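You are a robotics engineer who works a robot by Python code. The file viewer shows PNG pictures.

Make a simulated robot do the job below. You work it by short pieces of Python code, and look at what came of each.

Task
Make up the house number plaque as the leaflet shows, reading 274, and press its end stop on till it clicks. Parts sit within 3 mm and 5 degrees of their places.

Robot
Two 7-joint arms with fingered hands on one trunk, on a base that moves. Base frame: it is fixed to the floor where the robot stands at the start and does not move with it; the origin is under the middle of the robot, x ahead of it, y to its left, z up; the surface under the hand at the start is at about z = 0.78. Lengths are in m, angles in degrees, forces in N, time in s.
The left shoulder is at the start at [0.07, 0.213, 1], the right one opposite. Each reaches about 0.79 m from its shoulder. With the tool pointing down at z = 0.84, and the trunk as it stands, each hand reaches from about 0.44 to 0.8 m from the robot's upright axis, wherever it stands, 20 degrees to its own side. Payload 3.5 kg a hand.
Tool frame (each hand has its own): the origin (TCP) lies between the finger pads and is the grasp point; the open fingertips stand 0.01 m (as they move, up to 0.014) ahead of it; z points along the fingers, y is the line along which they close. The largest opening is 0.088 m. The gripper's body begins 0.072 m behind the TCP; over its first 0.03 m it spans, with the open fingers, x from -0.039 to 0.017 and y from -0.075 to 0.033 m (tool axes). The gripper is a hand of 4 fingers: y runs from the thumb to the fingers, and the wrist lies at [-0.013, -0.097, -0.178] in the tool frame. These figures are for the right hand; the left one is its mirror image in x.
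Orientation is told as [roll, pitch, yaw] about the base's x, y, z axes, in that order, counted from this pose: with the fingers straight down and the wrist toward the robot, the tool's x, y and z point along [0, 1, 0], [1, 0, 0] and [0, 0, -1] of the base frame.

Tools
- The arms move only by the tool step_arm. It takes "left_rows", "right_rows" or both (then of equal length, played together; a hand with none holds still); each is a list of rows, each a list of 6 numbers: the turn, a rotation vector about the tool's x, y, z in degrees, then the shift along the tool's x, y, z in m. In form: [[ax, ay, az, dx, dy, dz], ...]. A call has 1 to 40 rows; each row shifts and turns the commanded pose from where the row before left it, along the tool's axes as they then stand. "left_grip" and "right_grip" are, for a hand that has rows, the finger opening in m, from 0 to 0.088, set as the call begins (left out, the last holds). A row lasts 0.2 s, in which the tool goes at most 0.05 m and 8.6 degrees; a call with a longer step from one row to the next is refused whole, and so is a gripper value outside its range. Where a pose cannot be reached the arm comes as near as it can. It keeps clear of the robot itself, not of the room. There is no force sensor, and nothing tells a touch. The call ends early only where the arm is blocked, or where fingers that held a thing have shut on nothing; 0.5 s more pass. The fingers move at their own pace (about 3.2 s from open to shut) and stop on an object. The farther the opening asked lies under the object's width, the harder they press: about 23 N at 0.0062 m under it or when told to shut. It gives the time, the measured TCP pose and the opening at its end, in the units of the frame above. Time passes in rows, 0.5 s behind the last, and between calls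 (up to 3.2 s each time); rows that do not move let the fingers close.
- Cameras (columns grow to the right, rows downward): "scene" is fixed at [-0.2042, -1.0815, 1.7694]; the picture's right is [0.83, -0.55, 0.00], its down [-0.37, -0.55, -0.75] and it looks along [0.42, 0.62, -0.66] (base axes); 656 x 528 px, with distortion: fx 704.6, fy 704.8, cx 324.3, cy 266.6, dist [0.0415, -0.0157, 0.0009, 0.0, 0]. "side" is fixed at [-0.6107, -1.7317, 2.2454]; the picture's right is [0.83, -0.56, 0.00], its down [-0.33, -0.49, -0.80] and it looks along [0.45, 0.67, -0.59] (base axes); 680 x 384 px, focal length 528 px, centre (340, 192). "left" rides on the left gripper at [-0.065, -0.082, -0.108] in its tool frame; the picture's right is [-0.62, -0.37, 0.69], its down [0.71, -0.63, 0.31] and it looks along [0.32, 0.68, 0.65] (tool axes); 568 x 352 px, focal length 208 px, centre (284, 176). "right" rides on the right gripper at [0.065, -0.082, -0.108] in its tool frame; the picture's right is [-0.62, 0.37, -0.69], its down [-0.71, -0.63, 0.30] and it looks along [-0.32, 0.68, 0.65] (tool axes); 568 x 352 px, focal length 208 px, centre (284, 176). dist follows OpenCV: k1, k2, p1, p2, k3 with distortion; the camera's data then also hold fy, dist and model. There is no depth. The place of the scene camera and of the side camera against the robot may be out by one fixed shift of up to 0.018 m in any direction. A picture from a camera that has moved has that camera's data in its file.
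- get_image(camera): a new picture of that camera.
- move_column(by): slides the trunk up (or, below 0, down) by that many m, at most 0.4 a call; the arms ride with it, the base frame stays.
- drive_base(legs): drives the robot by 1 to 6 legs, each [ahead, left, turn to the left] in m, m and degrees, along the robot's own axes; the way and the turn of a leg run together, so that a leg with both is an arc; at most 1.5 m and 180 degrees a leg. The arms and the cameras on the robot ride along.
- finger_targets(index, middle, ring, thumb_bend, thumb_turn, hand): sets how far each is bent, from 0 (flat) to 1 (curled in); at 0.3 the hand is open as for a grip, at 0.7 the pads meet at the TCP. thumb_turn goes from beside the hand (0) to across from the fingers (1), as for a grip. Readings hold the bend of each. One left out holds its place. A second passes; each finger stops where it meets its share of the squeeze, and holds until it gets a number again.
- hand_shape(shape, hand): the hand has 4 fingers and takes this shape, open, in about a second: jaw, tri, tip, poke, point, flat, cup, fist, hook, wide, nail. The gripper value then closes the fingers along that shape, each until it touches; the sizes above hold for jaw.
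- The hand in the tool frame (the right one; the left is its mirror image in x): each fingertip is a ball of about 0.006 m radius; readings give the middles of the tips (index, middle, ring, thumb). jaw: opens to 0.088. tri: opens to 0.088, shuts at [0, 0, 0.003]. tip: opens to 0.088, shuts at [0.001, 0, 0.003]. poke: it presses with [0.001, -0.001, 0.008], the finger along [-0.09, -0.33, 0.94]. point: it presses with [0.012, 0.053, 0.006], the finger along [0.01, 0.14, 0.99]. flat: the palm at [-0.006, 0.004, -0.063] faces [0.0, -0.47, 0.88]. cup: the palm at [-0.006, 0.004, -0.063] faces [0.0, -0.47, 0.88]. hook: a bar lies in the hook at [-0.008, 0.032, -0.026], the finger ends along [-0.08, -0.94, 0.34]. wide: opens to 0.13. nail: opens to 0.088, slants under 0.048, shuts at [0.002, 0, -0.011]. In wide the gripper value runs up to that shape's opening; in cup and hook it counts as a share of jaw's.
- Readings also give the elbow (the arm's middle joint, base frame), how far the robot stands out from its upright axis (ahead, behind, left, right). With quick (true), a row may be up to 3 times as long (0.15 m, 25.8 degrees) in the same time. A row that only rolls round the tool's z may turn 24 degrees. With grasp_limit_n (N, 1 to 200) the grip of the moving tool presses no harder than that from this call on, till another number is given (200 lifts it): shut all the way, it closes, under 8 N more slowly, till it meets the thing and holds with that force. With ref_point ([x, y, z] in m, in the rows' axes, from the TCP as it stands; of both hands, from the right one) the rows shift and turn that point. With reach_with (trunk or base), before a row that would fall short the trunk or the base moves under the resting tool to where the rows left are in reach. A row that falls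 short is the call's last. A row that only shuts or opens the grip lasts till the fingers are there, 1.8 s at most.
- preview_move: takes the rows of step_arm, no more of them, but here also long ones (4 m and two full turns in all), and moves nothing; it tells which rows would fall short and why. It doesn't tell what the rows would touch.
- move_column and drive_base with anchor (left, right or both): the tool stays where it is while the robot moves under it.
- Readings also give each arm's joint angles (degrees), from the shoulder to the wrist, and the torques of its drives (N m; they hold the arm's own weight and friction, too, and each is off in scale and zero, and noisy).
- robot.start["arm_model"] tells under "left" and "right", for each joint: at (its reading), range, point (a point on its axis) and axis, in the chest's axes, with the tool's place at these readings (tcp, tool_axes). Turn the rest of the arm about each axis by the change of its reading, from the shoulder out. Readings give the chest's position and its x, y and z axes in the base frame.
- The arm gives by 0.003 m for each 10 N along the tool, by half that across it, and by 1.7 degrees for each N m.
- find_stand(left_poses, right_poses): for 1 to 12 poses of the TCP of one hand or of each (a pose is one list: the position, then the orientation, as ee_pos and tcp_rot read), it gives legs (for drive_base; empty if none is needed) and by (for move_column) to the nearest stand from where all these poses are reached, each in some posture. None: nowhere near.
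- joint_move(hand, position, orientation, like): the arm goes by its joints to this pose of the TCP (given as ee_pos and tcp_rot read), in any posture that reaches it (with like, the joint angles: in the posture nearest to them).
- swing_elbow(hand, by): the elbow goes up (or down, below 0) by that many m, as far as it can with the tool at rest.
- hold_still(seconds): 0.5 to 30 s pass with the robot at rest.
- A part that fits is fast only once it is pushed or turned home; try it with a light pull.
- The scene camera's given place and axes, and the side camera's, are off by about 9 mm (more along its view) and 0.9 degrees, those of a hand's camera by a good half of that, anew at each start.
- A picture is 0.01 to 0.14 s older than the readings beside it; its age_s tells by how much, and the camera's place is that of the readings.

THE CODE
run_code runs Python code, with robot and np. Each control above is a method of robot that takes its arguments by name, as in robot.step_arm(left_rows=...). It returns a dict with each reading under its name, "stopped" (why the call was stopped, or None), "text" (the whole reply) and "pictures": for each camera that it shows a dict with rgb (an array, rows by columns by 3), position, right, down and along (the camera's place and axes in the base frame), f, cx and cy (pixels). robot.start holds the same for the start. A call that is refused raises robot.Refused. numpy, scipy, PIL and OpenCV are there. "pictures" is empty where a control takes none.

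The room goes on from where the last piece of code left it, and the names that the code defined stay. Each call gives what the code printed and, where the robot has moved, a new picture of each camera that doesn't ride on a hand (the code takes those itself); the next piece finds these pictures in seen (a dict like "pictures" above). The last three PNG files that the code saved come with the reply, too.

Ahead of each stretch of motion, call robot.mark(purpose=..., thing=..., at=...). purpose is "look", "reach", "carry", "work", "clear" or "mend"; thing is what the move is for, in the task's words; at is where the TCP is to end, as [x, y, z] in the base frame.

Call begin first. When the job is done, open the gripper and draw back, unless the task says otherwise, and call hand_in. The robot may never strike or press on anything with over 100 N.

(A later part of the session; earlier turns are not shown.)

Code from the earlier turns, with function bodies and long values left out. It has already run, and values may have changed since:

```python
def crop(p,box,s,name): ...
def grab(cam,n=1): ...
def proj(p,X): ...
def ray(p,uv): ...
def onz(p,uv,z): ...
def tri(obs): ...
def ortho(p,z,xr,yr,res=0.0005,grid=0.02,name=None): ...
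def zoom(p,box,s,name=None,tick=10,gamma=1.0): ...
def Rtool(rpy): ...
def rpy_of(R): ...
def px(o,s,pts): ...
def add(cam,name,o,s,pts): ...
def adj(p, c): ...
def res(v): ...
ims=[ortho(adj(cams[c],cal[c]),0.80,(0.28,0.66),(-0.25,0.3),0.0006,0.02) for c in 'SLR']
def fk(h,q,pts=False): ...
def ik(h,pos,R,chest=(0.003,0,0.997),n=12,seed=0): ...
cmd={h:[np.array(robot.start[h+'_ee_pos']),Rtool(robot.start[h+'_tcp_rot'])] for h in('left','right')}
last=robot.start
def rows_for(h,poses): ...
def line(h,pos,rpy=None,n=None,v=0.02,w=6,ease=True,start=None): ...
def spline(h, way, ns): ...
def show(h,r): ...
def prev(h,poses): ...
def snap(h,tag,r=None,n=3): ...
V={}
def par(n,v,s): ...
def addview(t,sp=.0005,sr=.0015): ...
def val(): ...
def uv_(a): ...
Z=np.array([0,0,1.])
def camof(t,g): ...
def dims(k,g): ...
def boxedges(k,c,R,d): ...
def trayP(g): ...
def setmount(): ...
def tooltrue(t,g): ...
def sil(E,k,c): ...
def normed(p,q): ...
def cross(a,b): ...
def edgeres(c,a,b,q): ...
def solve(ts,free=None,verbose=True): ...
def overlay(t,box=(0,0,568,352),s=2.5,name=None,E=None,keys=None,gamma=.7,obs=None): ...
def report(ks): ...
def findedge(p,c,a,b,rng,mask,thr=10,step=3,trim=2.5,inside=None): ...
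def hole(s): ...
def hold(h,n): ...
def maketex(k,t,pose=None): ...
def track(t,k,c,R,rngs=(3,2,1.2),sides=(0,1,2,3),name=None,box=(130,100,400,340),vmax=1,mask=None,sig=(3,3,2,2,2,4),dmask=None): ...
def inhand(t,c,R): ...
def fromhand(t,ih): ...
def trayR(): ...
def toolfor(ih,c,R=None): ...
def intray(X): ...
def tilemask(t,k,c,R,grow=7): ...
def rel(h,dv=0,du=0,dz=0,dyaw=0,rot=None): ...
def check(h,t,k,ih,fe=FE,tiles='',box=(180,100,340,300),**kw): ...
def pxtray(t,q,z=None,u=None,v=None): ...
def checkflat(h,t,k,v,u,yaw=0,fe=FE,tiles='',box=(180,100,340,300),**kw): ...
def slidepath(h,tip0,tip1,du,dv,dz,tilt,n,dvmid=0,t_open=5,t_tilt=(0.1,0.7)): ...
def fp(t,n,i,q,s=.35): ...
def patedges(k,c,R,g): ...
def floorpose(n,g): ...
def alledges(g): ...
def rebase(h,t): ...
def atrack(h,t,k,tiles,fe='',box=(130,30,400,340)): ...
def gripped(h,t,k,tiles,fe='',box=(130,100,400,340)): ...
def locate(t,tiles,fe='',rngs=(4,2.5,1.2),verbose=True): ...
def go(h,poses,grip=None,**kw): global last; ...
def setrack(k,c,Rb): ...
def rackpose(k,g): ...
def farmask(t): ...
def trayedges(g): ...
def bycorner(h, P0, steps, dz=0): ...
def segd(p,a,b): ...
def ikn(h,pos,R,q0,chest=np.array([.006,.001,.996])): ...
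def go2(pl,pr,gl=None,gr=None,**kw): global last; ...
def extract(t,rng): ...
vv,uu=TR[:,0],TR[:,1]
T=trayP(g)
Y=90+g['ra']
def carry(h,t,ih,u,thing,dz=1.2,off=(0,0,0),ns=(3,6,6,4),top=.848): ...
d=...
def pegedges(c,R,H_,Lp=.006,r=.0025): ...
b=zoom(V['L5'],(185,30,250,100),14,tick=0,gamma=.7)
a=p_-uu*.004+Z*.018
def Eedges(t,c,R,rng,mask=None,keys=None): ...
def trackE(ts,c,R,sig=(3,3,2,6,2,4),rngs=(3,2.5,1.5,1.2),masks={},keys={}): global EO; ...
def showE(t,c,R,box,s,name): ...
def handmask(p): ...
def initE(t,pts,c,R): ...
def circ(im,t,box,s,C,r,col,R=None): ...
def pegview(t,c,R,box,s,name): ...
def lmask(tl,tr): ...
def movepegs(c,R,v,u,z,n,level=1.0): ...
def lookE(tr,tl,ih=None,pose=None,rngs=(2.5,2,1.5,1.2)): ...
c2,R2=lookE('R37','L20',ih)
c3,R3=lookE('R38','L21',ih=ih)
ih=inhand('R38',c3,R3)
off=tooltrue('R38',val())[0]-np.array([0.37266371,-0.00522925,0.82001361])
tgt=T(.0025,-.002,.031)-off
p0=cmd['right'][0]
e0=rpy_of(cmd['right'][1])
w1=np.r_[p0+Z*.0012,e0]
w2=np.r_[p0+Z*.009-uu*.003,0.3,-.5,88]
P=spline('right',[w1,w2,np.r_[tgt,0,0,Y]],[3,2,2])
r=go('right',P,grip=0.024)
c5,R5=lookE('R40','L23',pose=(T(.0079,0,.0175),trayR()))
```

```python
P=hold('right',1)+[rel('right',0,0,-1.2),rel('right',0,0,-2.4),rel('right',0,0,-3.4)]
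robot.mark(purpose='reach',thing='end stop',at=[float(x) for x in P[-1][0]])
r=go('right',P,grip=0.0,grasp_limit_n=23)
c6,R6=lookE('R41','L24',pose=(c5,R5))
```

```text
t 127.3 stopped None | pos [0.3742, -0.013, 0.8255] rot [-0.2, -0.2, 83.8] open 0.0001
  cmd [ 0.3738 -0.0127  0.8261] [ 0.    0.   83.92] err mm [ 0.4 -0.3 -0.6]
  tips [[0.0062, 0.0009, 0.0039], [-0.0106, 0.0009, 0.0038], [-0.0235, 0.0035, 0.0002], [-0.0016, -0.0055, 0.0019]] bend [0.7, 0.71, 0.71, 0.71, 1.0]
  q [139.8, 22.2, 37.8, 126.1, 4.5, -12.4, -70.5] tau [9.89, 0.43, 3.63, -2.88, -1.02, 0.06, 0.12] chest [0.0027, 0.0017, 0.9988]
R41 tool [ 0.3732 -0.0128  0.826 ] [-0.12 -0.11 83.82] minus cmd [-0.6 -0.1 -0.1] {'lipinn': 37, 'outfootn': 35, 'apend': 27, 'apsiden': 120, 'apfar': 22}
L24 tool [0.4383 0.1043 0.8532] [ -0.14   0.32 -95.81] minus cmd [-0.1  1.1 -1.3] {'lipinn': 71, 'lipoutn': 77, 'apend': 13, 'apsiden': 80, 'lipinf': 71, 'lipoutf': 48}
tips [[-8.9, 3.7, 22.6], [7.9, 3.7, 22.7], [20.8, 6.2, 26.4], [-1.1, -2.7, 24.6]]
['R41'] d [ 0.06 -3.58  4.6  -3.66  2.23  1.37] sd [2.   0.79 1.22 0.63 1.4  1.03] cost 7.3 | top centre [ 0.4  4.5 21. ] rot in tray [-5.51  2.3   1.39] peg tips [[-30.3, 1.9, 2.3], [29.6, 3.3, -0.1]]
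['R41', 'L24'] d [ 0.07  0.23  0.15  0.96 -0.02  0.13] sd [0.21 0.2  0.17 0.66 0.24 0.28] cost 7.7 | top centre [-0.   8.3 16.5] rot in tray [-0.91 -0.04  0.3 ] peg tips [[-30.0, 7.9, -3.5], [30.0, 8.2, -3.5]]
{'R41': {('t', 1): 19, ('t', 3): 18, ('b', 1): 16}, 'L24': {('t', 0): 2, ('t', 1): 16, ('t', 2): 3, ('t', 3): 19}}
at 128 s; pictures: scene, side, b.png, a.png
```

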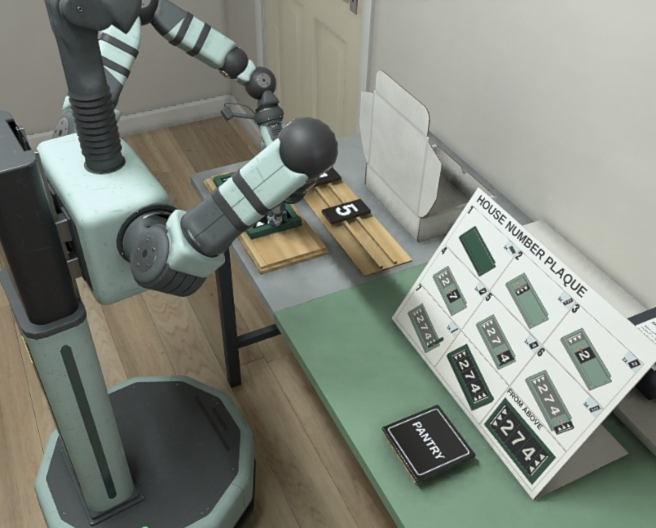

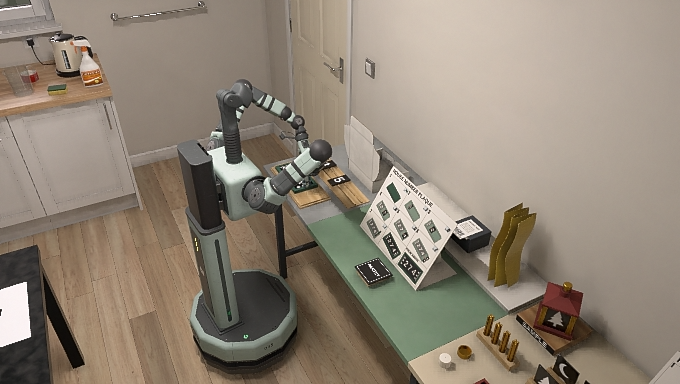

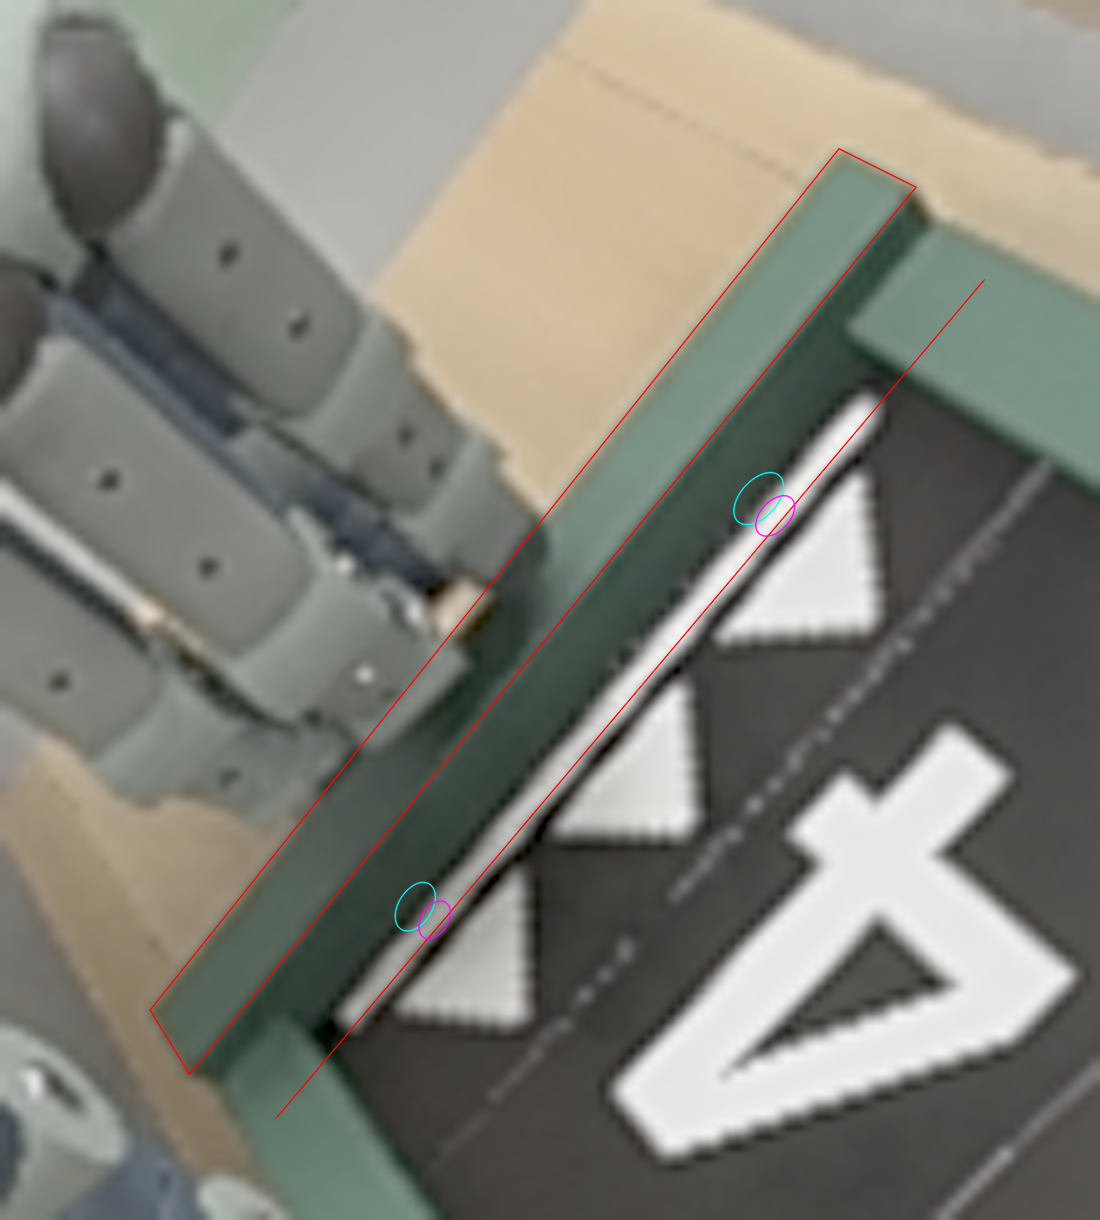

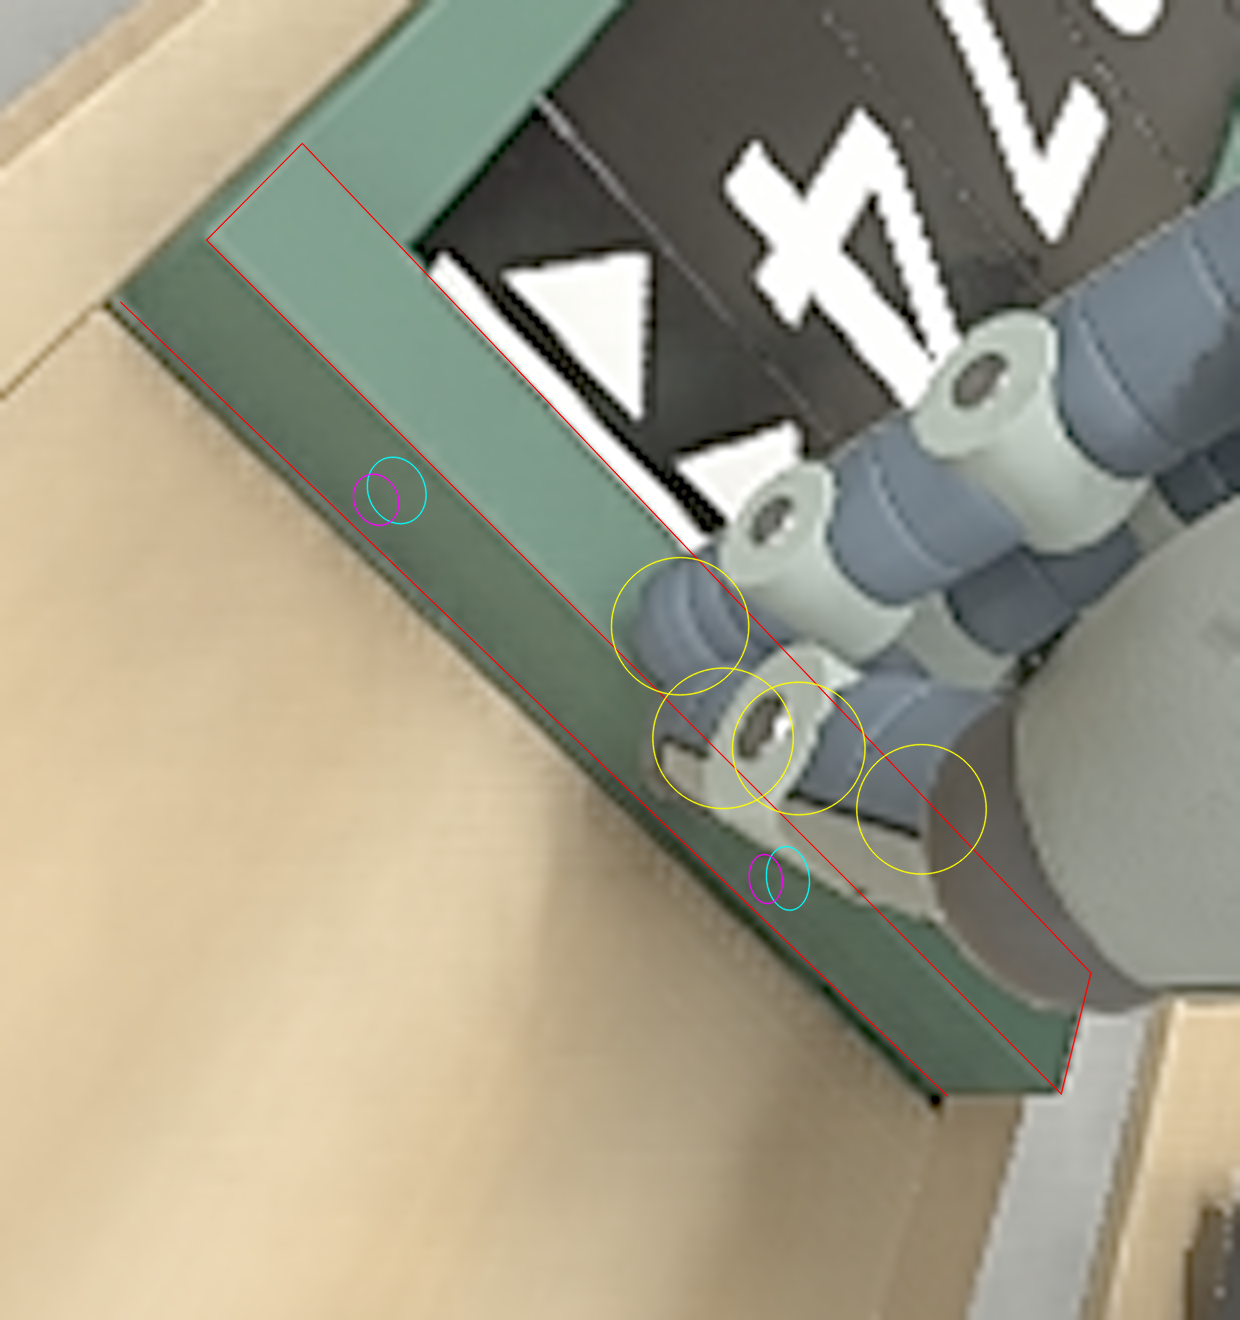

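```python
tau0=np.array(last['right_joint torques'])
P=[rel('right',0.3,3.5,0),rel('right',0.4,4.8,-1.0)]+[rel('right',0.4,4.8,-1-k*1.6) for k in range(1,6)]
robot.mark(purpose='work',thing='end stop',at=[float(x) for x in P[-1][0]])
r=go('right',P)
print('dtau',np.array(r['right_joint torques'])-tau0)
c7,R7=lookE('R42','L25',pose=(T(.008,0,.0156),trayR()))
```

```text
t 129.5 stopped None | pos [0.3729, -0.0059, 0.8233] rot [-0.3, -0.8, 84.0] open 0.0001
  cmd [ 0.3747 -0.008   0.8171] [ 0.    0.   83.92] err mm [-1.8  2.1  6.2]
  tips [[0.0062, 0.0009, 0.0039], [-0.0087, 0.0, 0.0028], [-0.0238, -0.0009, 0.0008], [-0.0016, -0.0055, 0.0019]] bend [0.71, 0.72, 0.72, 0.7, 1.0]
  q [138.6, 21.3, 38.1, 125.3, 3.8, -11.7, -70.5] tau [6.09, -1.5, 0.23, -2.35, 1.23, 0.13, -0.09] chest [0.0023, 0.0, 0.9995]
dtau [-3.8  -1.93 -3.4   0.53  2.25  0.07 -0.21]
R42 tool [ 0.3739 -0.0073  0.8236] [-0.31 -0.73 84.  ] minus cmd [-0.8  0.7  6.6] {'lipinn': 37, 'outfootn': 37, 'apend': 9, 'endin': 20, 'endout': 25, 'apsiden': 128, 'apfar': 19}
L25 tool [0.4376 0.1049 0.8534] [ -0.1    0.27 -95.83] minus cmd [-0.8  1.8 -1.1] {'lipinn': 83, 'lipoutn': 78, 'apend': 12, 'apsiden': 78, 'lipinf': 70, 'lipoutf': 46}
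tips [[-8.8, 9.4, 20.2], [6.1, 8.5, 21.4], [21.2, 7.5, 23.5], [-1.0, 3.0, 22.2]]
['R42'] d [-0.03 -3.3   3.26 -4.64  1.73  1.02] sd [2.   0.83 1.34 0.64 1.42 0.93] cost 7.7 | top centre [ 0.3  4.7 18.9] rot in tray [-4.63  1.77  0.95] peg tips [[-30.3, 2.6, -0.2], [29.7, 3.6, -2.0]]
['R42', 'L25'] d [-0.29 -0.09 -0.81  0.06 -0.04 -0.11] sd [0.22 0.12 0.14 0.57 0.18 0.15] cost 5.4 | top centre [-0.3  7.9 14.8] rot in tray [ 0.06 -0.04 -0.11] peg tips [[-30.3, 8.0, -5.3], [29.7, 7.8, -5.2]]
{'R42': {('t', 1): 22, ('t', 3): 20, ('b', 1): 20}, 'L25': {('t', 0): 2, ('t', 1): 14, ('t', 2): 3, ('t', 3): 18}}
at 130 s; pictures: scene, side, b.png, a.png
```

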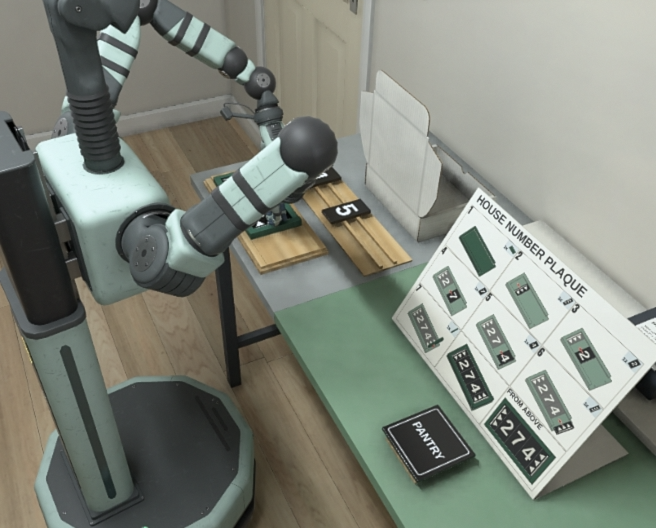

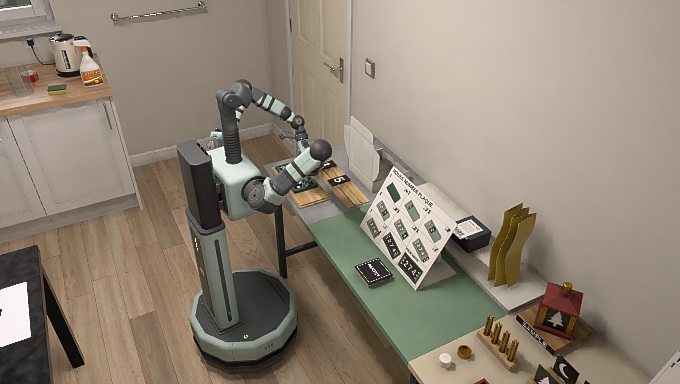

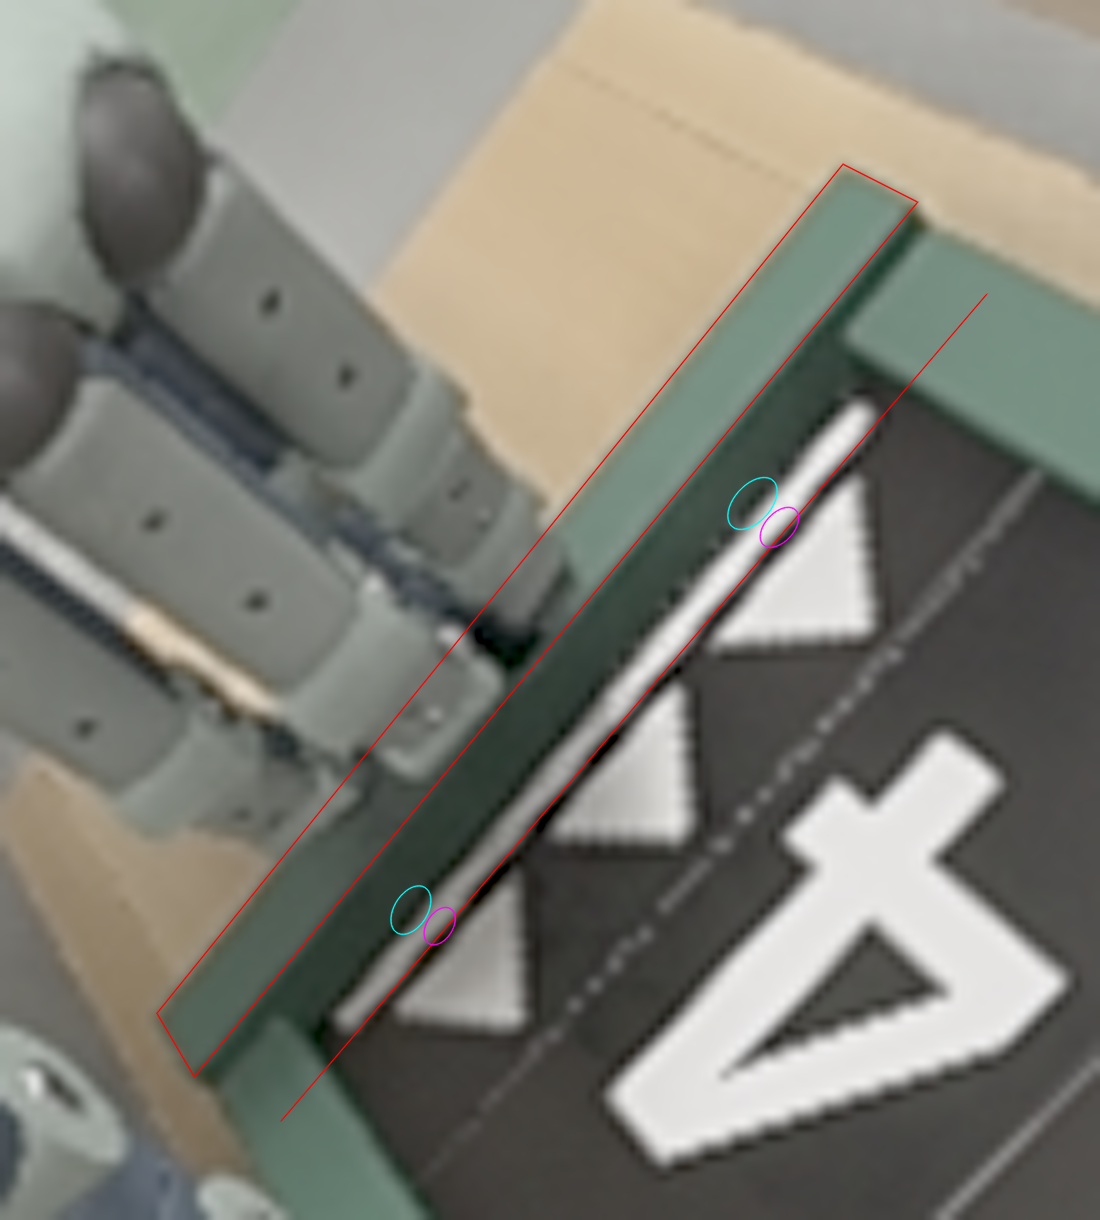

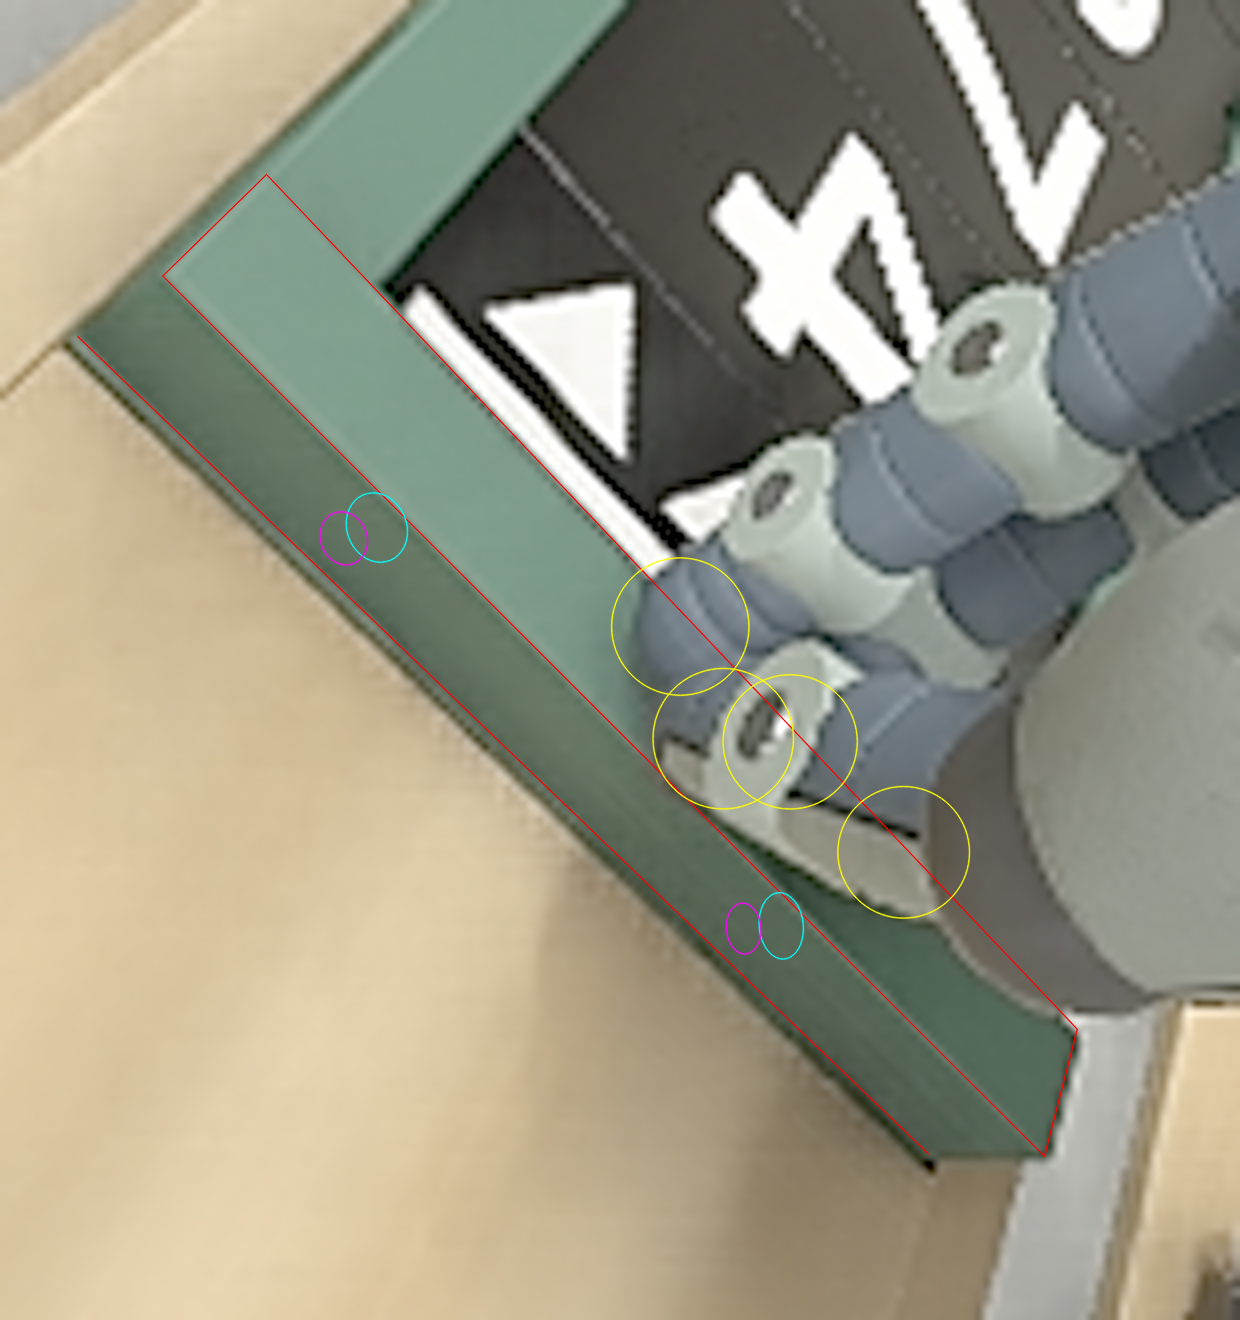

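```python
print(r['text'][:400])
P=[rel('right',0,0,3),rel('right',0,0.2,6.5),rel('right',0,0.6,9.5)]
robot.mark(purpose='work',thing='end stop',at=[float(x) for x in P[-1][0]])
r=go('right',P)
c8,R8=lookE('R43','L26',pose=(T(.008,0,.0156),trayR()))
```

```text
time: 129.5
left_ee_pos: [0.4367, 0.1032, 0.8535]
left_tcp_rot: [0.0, 0.2, -95.9]
left_opening: 0.0386
left_shape: jaw
left_bend: [0.51, 0.51, 0.52, 0.53, 1.0]
left_fingertips: [[-0.0045, 0.0264, 0.0036], [0.0091, 0.0261, 0.0038], [0.0243, 0.0264, 0.0003], [-0.0009, -0.0269, 0.0033]]
left_joint angles: [143.7, 23.6, 19.6, 108.5, -8.8, -41.5, -86.5]
left_joint torques: [11.98, -1.82, 3.12, -3.2, -0
t 130.6 stopped None | pos [0.3744, -0.0079, 0.827] rot [-0.2, -0.2, 83.9] open 0.0001
  cmd [ 0.3748 -0.0074  0.8266] [ 0.    0.   83.92] err mm [-0.4 -0.5  0.4]
  tips [[0.0057, 0.0014, 0.0038], [-0.009, 0.0027, 0.0029], [-0.023, 0.0018, -0.0005], [-0.0016, -0.0015, 0.0015]] bend [0.7, 0.71, 0.71, 0.7, 1.0]
  q [139.6, 21.4, 38.3, 125.6, 4.4, -12.5, -69.8] tau [10.19, 0.67, 3.59, -2.96, -0.96, 0.15, 0.19] chest [0.0038, 0.0006, 0.9991]
R43 tool [ 0.3743 -0.0086  0.8268] [-0.15 -0.11 83.8 ] minus cmd [-0.4 -1.2  0.2] {'lipinn': 37, 'outfootn': 36, 'apend': 18, 'endin': 20, 'endout': 25, 'apsiden': 126, 'apfar': 21}
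L26 tool [0.4382 0.1044 0.8531] [ -0.02   0.2  -95.78] minus cmd [-0.3  1.2 -1.4] {'lipinn': 47, 'lipoutn': 78, 'apend': 13, 'apsiden': 84, 'lipinf': 57, 'lipoutf': 49}
tips [[-7.8, 8.6, 23.5], [6.9, 9.8, 24.4], [20.9, 8.9, 27.8], [-0.5, 5.7, 25.8]]
['R43'] d [ 0.02 -2.44  3.32 -4.5   1.91  1.04] sd [2.   0.83 1.36 0.65 1.43 0.93] cost 8.1 | top centre [ 0.3  5.6 18.9] rot in tray [-4.49  1.95  0.96] peg tips [[-30.4, 3.5, -0.0], [29.6, 4.5, -2.1]]
['R43', 'L26'] d [-0.04  0.06 -0.7  -0.43  0.39 -0.74] sd [0.22 0.11 0.14 0.62 0.19 0.15] cost 10.1 | top centre [-0.   8.1 14.9] rot in tray [-0.44  0.38 -0.74] peg tips [[-30.2, 8.3, -4.9], [29.8, 7.5, -5.4]]
{'R43': {('t', 1): 23, ('t', 3): 20, ('b', 1): 15}, 'L26': {('t', 0): 2, ('t', 1): 15, ('t', 2): 3, ('t', 3): 19}}
at 131 s; pictures: scene, side, b.png, a.png
```

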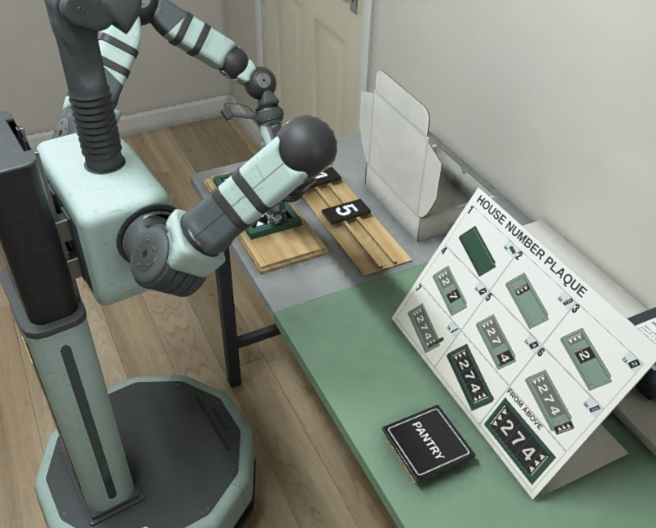

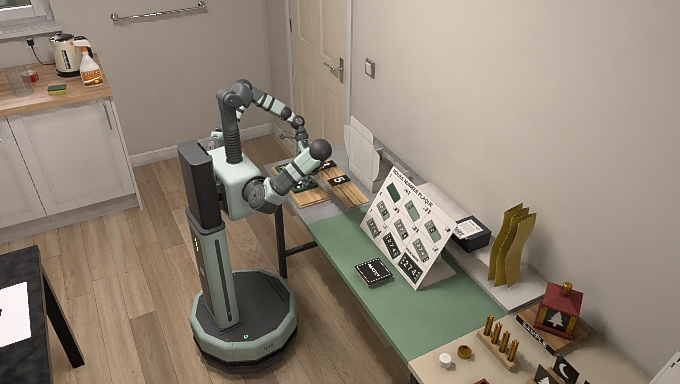

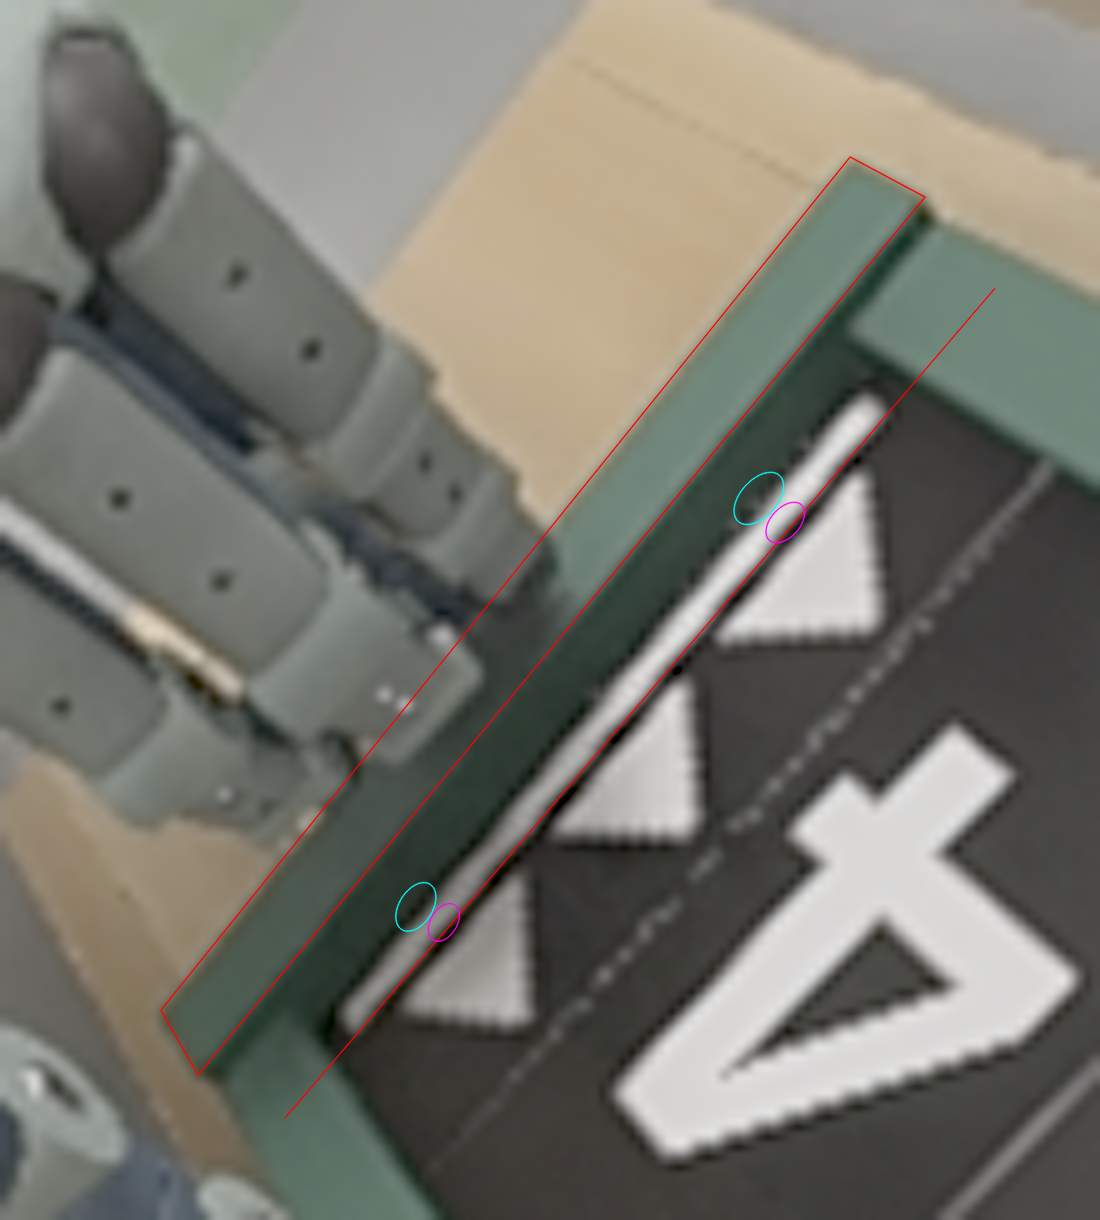

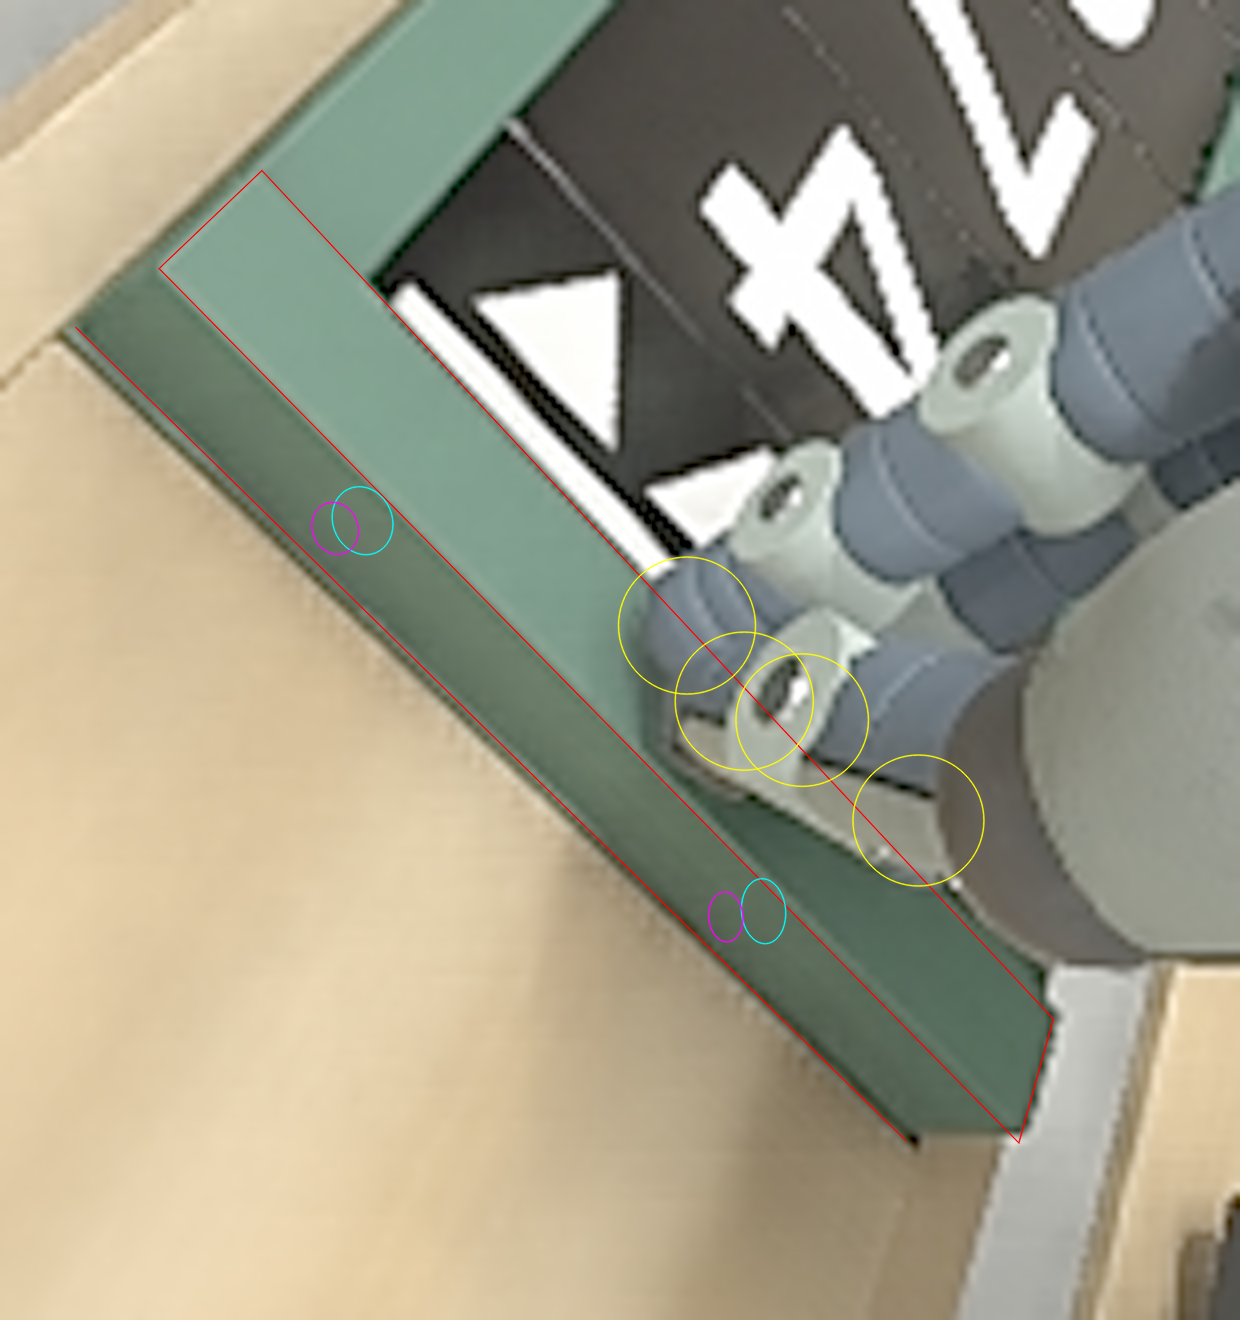

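```python
from PIL import Image
print(V['L26'].keys())
def img(t):
    v=V[t]
    for k in ('rgb','p','pic'):
        if k in v: return v[k] if k=='rgb' else v[k]['rgb']
ims=[Image.fromarray(img(t)).crop((255,45,405,215)).resize((600,680),Image.BICUBIC) for t in ('L24','L25','L26')]
W=Image.new('RGB',(1800,680))
for i,m in enumerate(ims): W.paste(m,(600*i,0))
W.save('a.png')
a=img('L24').astype(float).mean(2); b=img('L26').astype(float).mean(2); b*=a.mean()/b.mean()
d=np.clip(128+3*(b-a),0,255).astype(np.uint8)
Image.fromarray(d).resize((568*3,352*3),Image.BICUBIC).save('b.png')
```

```text
dict_keys(['position', 'right', 'down', 'along', 'f', 'cx', 'cy', 'age_s', 'rgb', 'tag', 'hand', 'tcp', 'Rt', 'tips', 'cmd', 'extramask', 'sm'])
Traceback (most recent call last):
  File "code71", line 7, in <module>
    ims=[Image.fromarray(img(t)).crop((255,45,405,215)).resize((600,680),Image.BICUBIC) for t in ('L24','L25','L26')]
         ~~~~~~~~~~~~~~~^^^^^^^^
TypeError: Cannot handle this data type: (1, 1, 3), <f8
at 131 s; pictures: none, as the robot has not moved
```

```python
img=lambda t: np.clip(V[t]['rgb'],0,255).astype(np.uint8)
ims=[Image.fromarray(img(t)).crop((255,45,405,215)).resize((600,680),Image.BICUBIC) for t in ('L24','L25','L26')]
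W_=Image.new('RGB',(1800,680))
for i,m_ in enumerate(ims): W_.paste(m_,(600*i,0))
W_.save('a.png')
def diffim(t1,t2,name):
    a=img(t1).astype(float).mean(2); b=img(t2).astype(float).mean(2); b*=a.mean()/b.mean()
    d=np.clip(128+3*(b-a),0,255).astype(np.uint8)
    Image.fromarray(d).resize((568*3,352*3),Image.BICUBIC).save(name)
diffim('L24','L26','b.png')
```

```text
at 131 s; pictures: a.png, b.png
```

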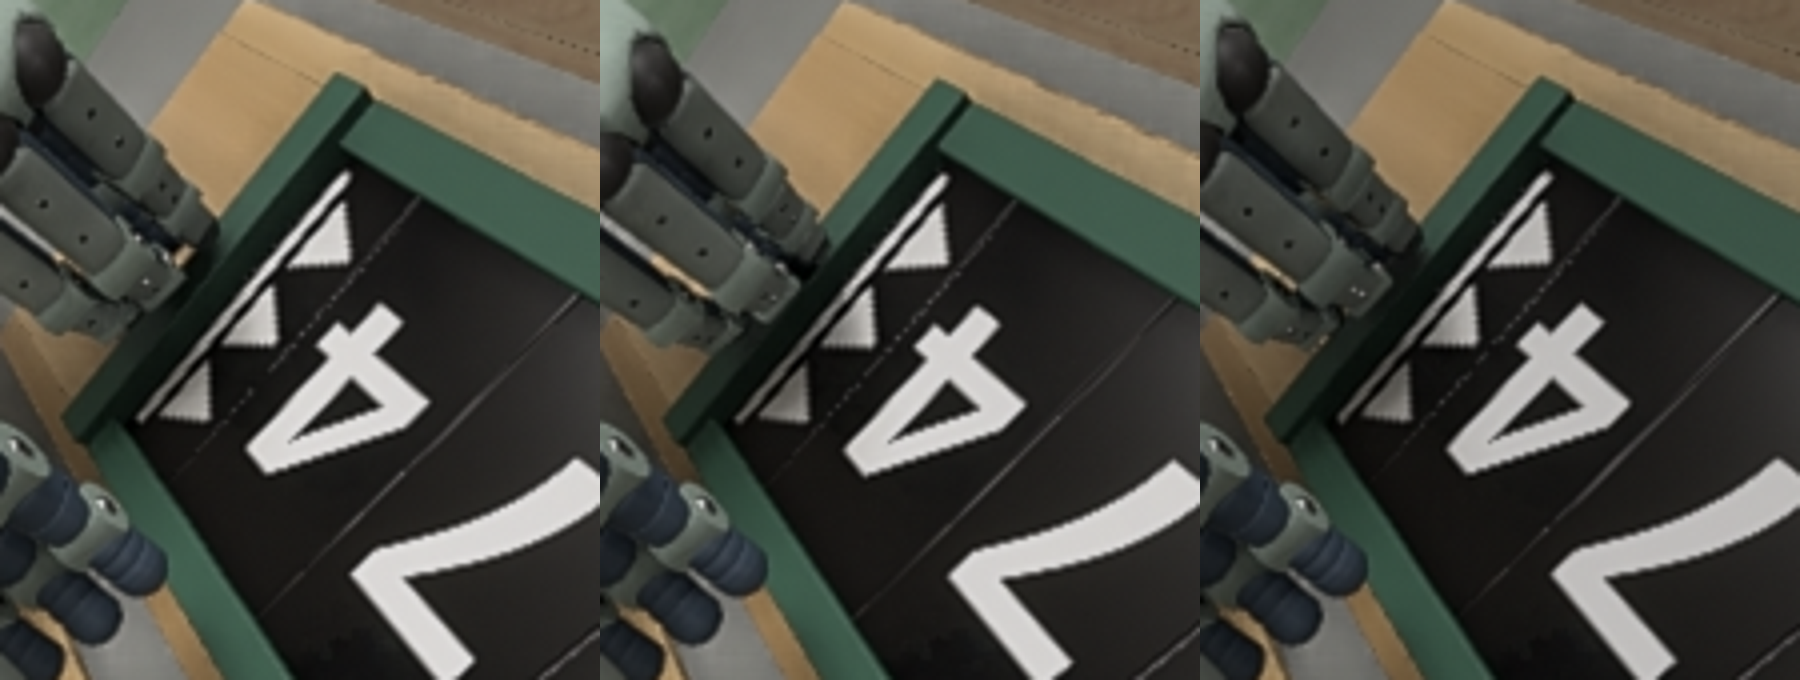

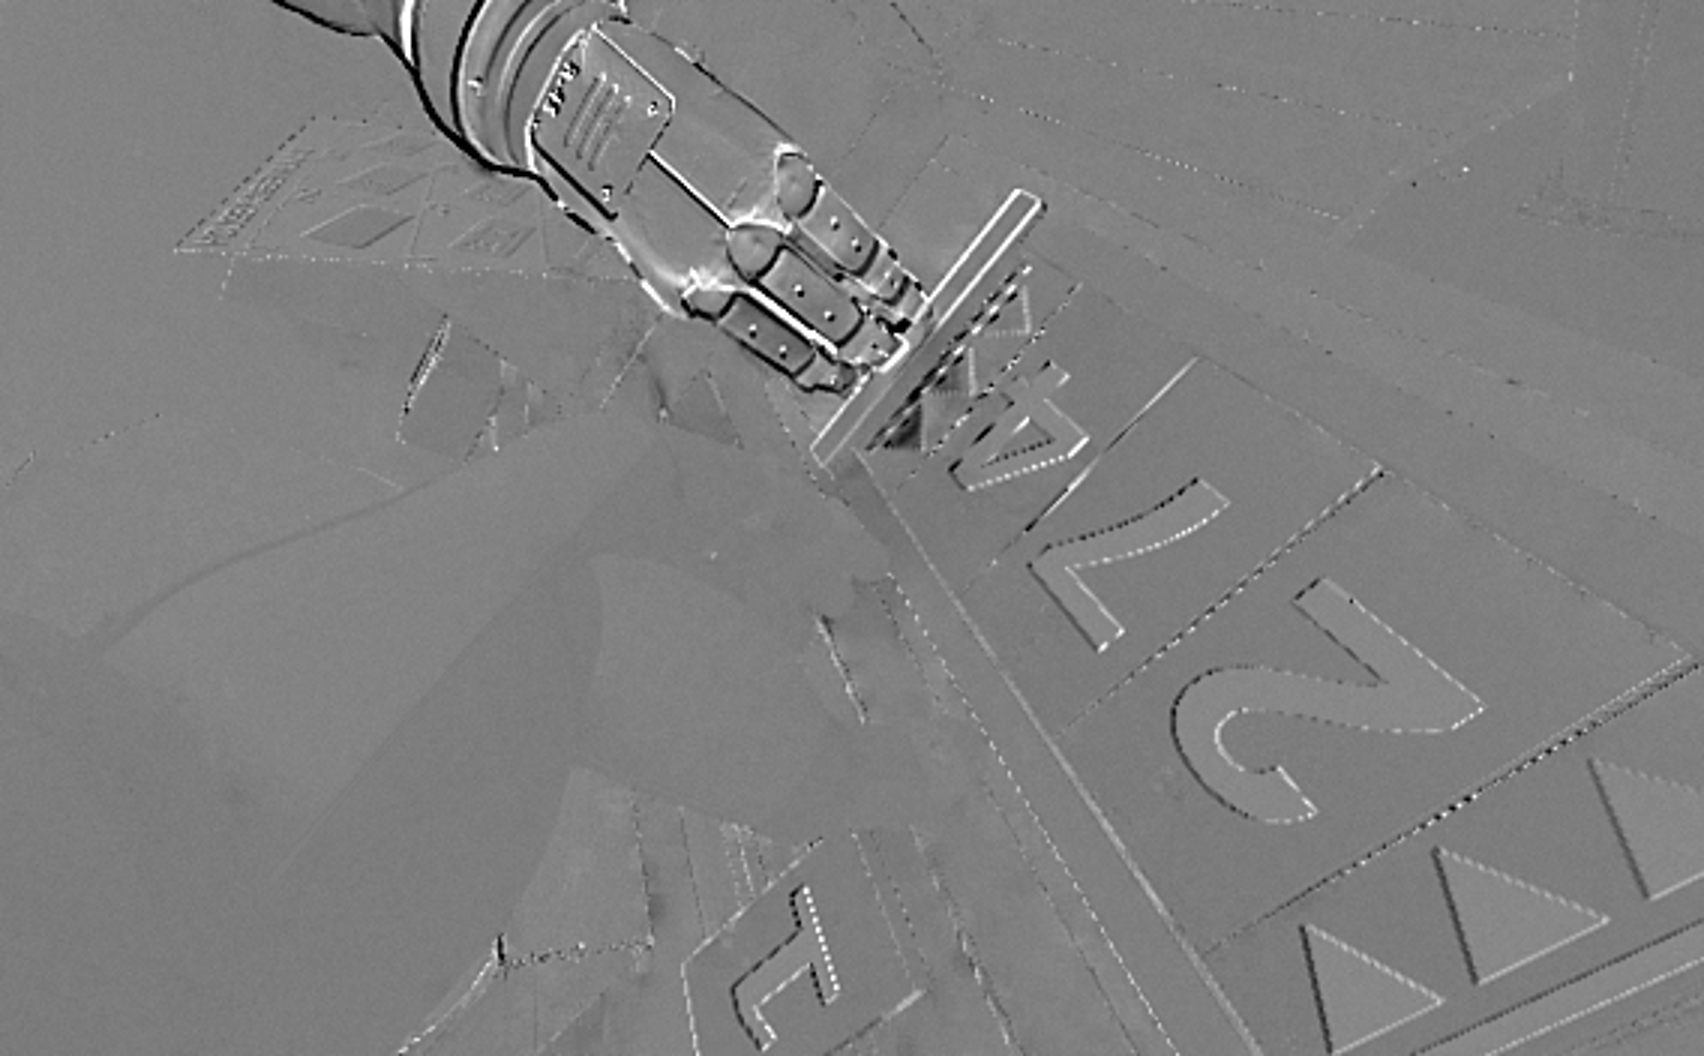

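```python
print(intray(tooltrue('R43',val())[0]))
P=hold('right',1)+[rel('right',0,0.4,-3.5),rel('right',0,0.5,-7.5),rel('right',0,0.5,-10)]
robot.mark(purpose='reach',thing='end stop',at=[float(x) for x in P[-1][0]])
r=go('right',P,grip=0.022)
r=go('right',hold('right',2),grip=0.0,grasp_limit_n=5)
c9,R9=lookE('R44','L27',pose=(T(.0079,0,.015),trayR()))
```

```text
[-2.1  7.2 27.3]
t 132.7 stopped None | pos [0.374, -0.0067, 0.8169] rot [-0.1, -0.2, 83.9] open 0.022
  cmd [ 0.3748 -0.0069  0.8166] [ 0.    0.   83.92] err mm [-0.8  0.2  0.3]
  tips [[0.0046, 0.0165, 0.0029], [-0.0088, 0.0161, 0.0034], [-0.0231, 0.0178, 0.0007], [-0.0001, -0.0178, 0.0033]] bend [0.61, 0.6, 0.59, 0.6, 1.0]
  q [138.1, 20.8, 37.9, 125.4, 4.0, -11.1, -70.6] tau [9.97, 0.79, 3.42, -3.34, -1.04, 0.13, 0.08] chest [0.0038, 0.0006, 0.9992]
t 134.4 stopped None | pos [0.3739, -0.0062, 0.8173] rot [-0.2, -0.2, 83.9] open 0.0097
  cmd [ 0.3748 -0.0069  0.8166] [ 0.    0.   83.92] err mm [-0.9  0.7  0.7]
  tips [[0.0053, 0.0095, 0.0026], [-0.0098, 0.0102, 0.0031], [-0.0228, 0.0084, 0.0005], [-0.0002, -0.012, 0.0033]] bend [0.66, 0.66, 0.68, 0.65, 1.0]
  q [138.1, 20.7, 37.9, 125.4, 4.0, -11.0, -70.6] tau [9.4, -0.54, 2.48, -2.36, -0.43, -0.17, 0.21] chest [0.0037, 0.0009, 0.9992]
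R44 tool [ 0.3745 -0.0067  0.8175] [-0.23 -0.17 83.89] minus cmd [-0.3  0.2  1. ] {'lipinn': 38, 'outfootn': 36, 'apend': 11, 'apsiden': 128, 'apfar': 19}
L27 tool [0.4381 0.1047 0.8528] [ -0.03   0.2  -95.81] minus cmd [-0.4  1.5 -1.7] {'lipinn': 64, 'lipoutn': 79, 'apend': 13, 'apsiden': 84, 'lipinf': 64, 'lipoutf': 49}
tips [[-7.4, 18.5, 15.5], [7.7, 19.2, 15.0], [20.7, 17.4, 17.7], [-2.0, -3.0, 14.7]]
['R44'] d [ 0.05 -2.55  4.17 -4.55  1.92  1.22] sd [2.   0.74 1.14 0.57 1.36 0.92] cost 5.7 | top centre [ 0.3  5.4 19.2] rot in tray [-4.54  1.96  1.14] peg tips [[-30.3, 3.2, 0.2], [29.6, 4.4, -1.8]]
['R44', 'L27'] d [-0.04  0.19 -0.06 -0.81  0.29 -0.75] sd [0.22 0.11 0.14 0.66 0.19 0.14] cost 7.1 | top centre [-0.1  8.1 14.9] rot in tray [-0.82  0.28 -0.76] peg tips [[-30.2, 8.2, -5.0], [29.8, 7.4, -5.3]]
{'R44': {('t', 0): 1, ('t', 1): 24, ('t', 3): 18, ('b', 1): 7}, 'L27': {('t', 0): 2, ('t', 1): 15, ('t', 2): 3, ('t', 3): 17}}
at 134 s; pictures: scene, side, b.png, a.png
```

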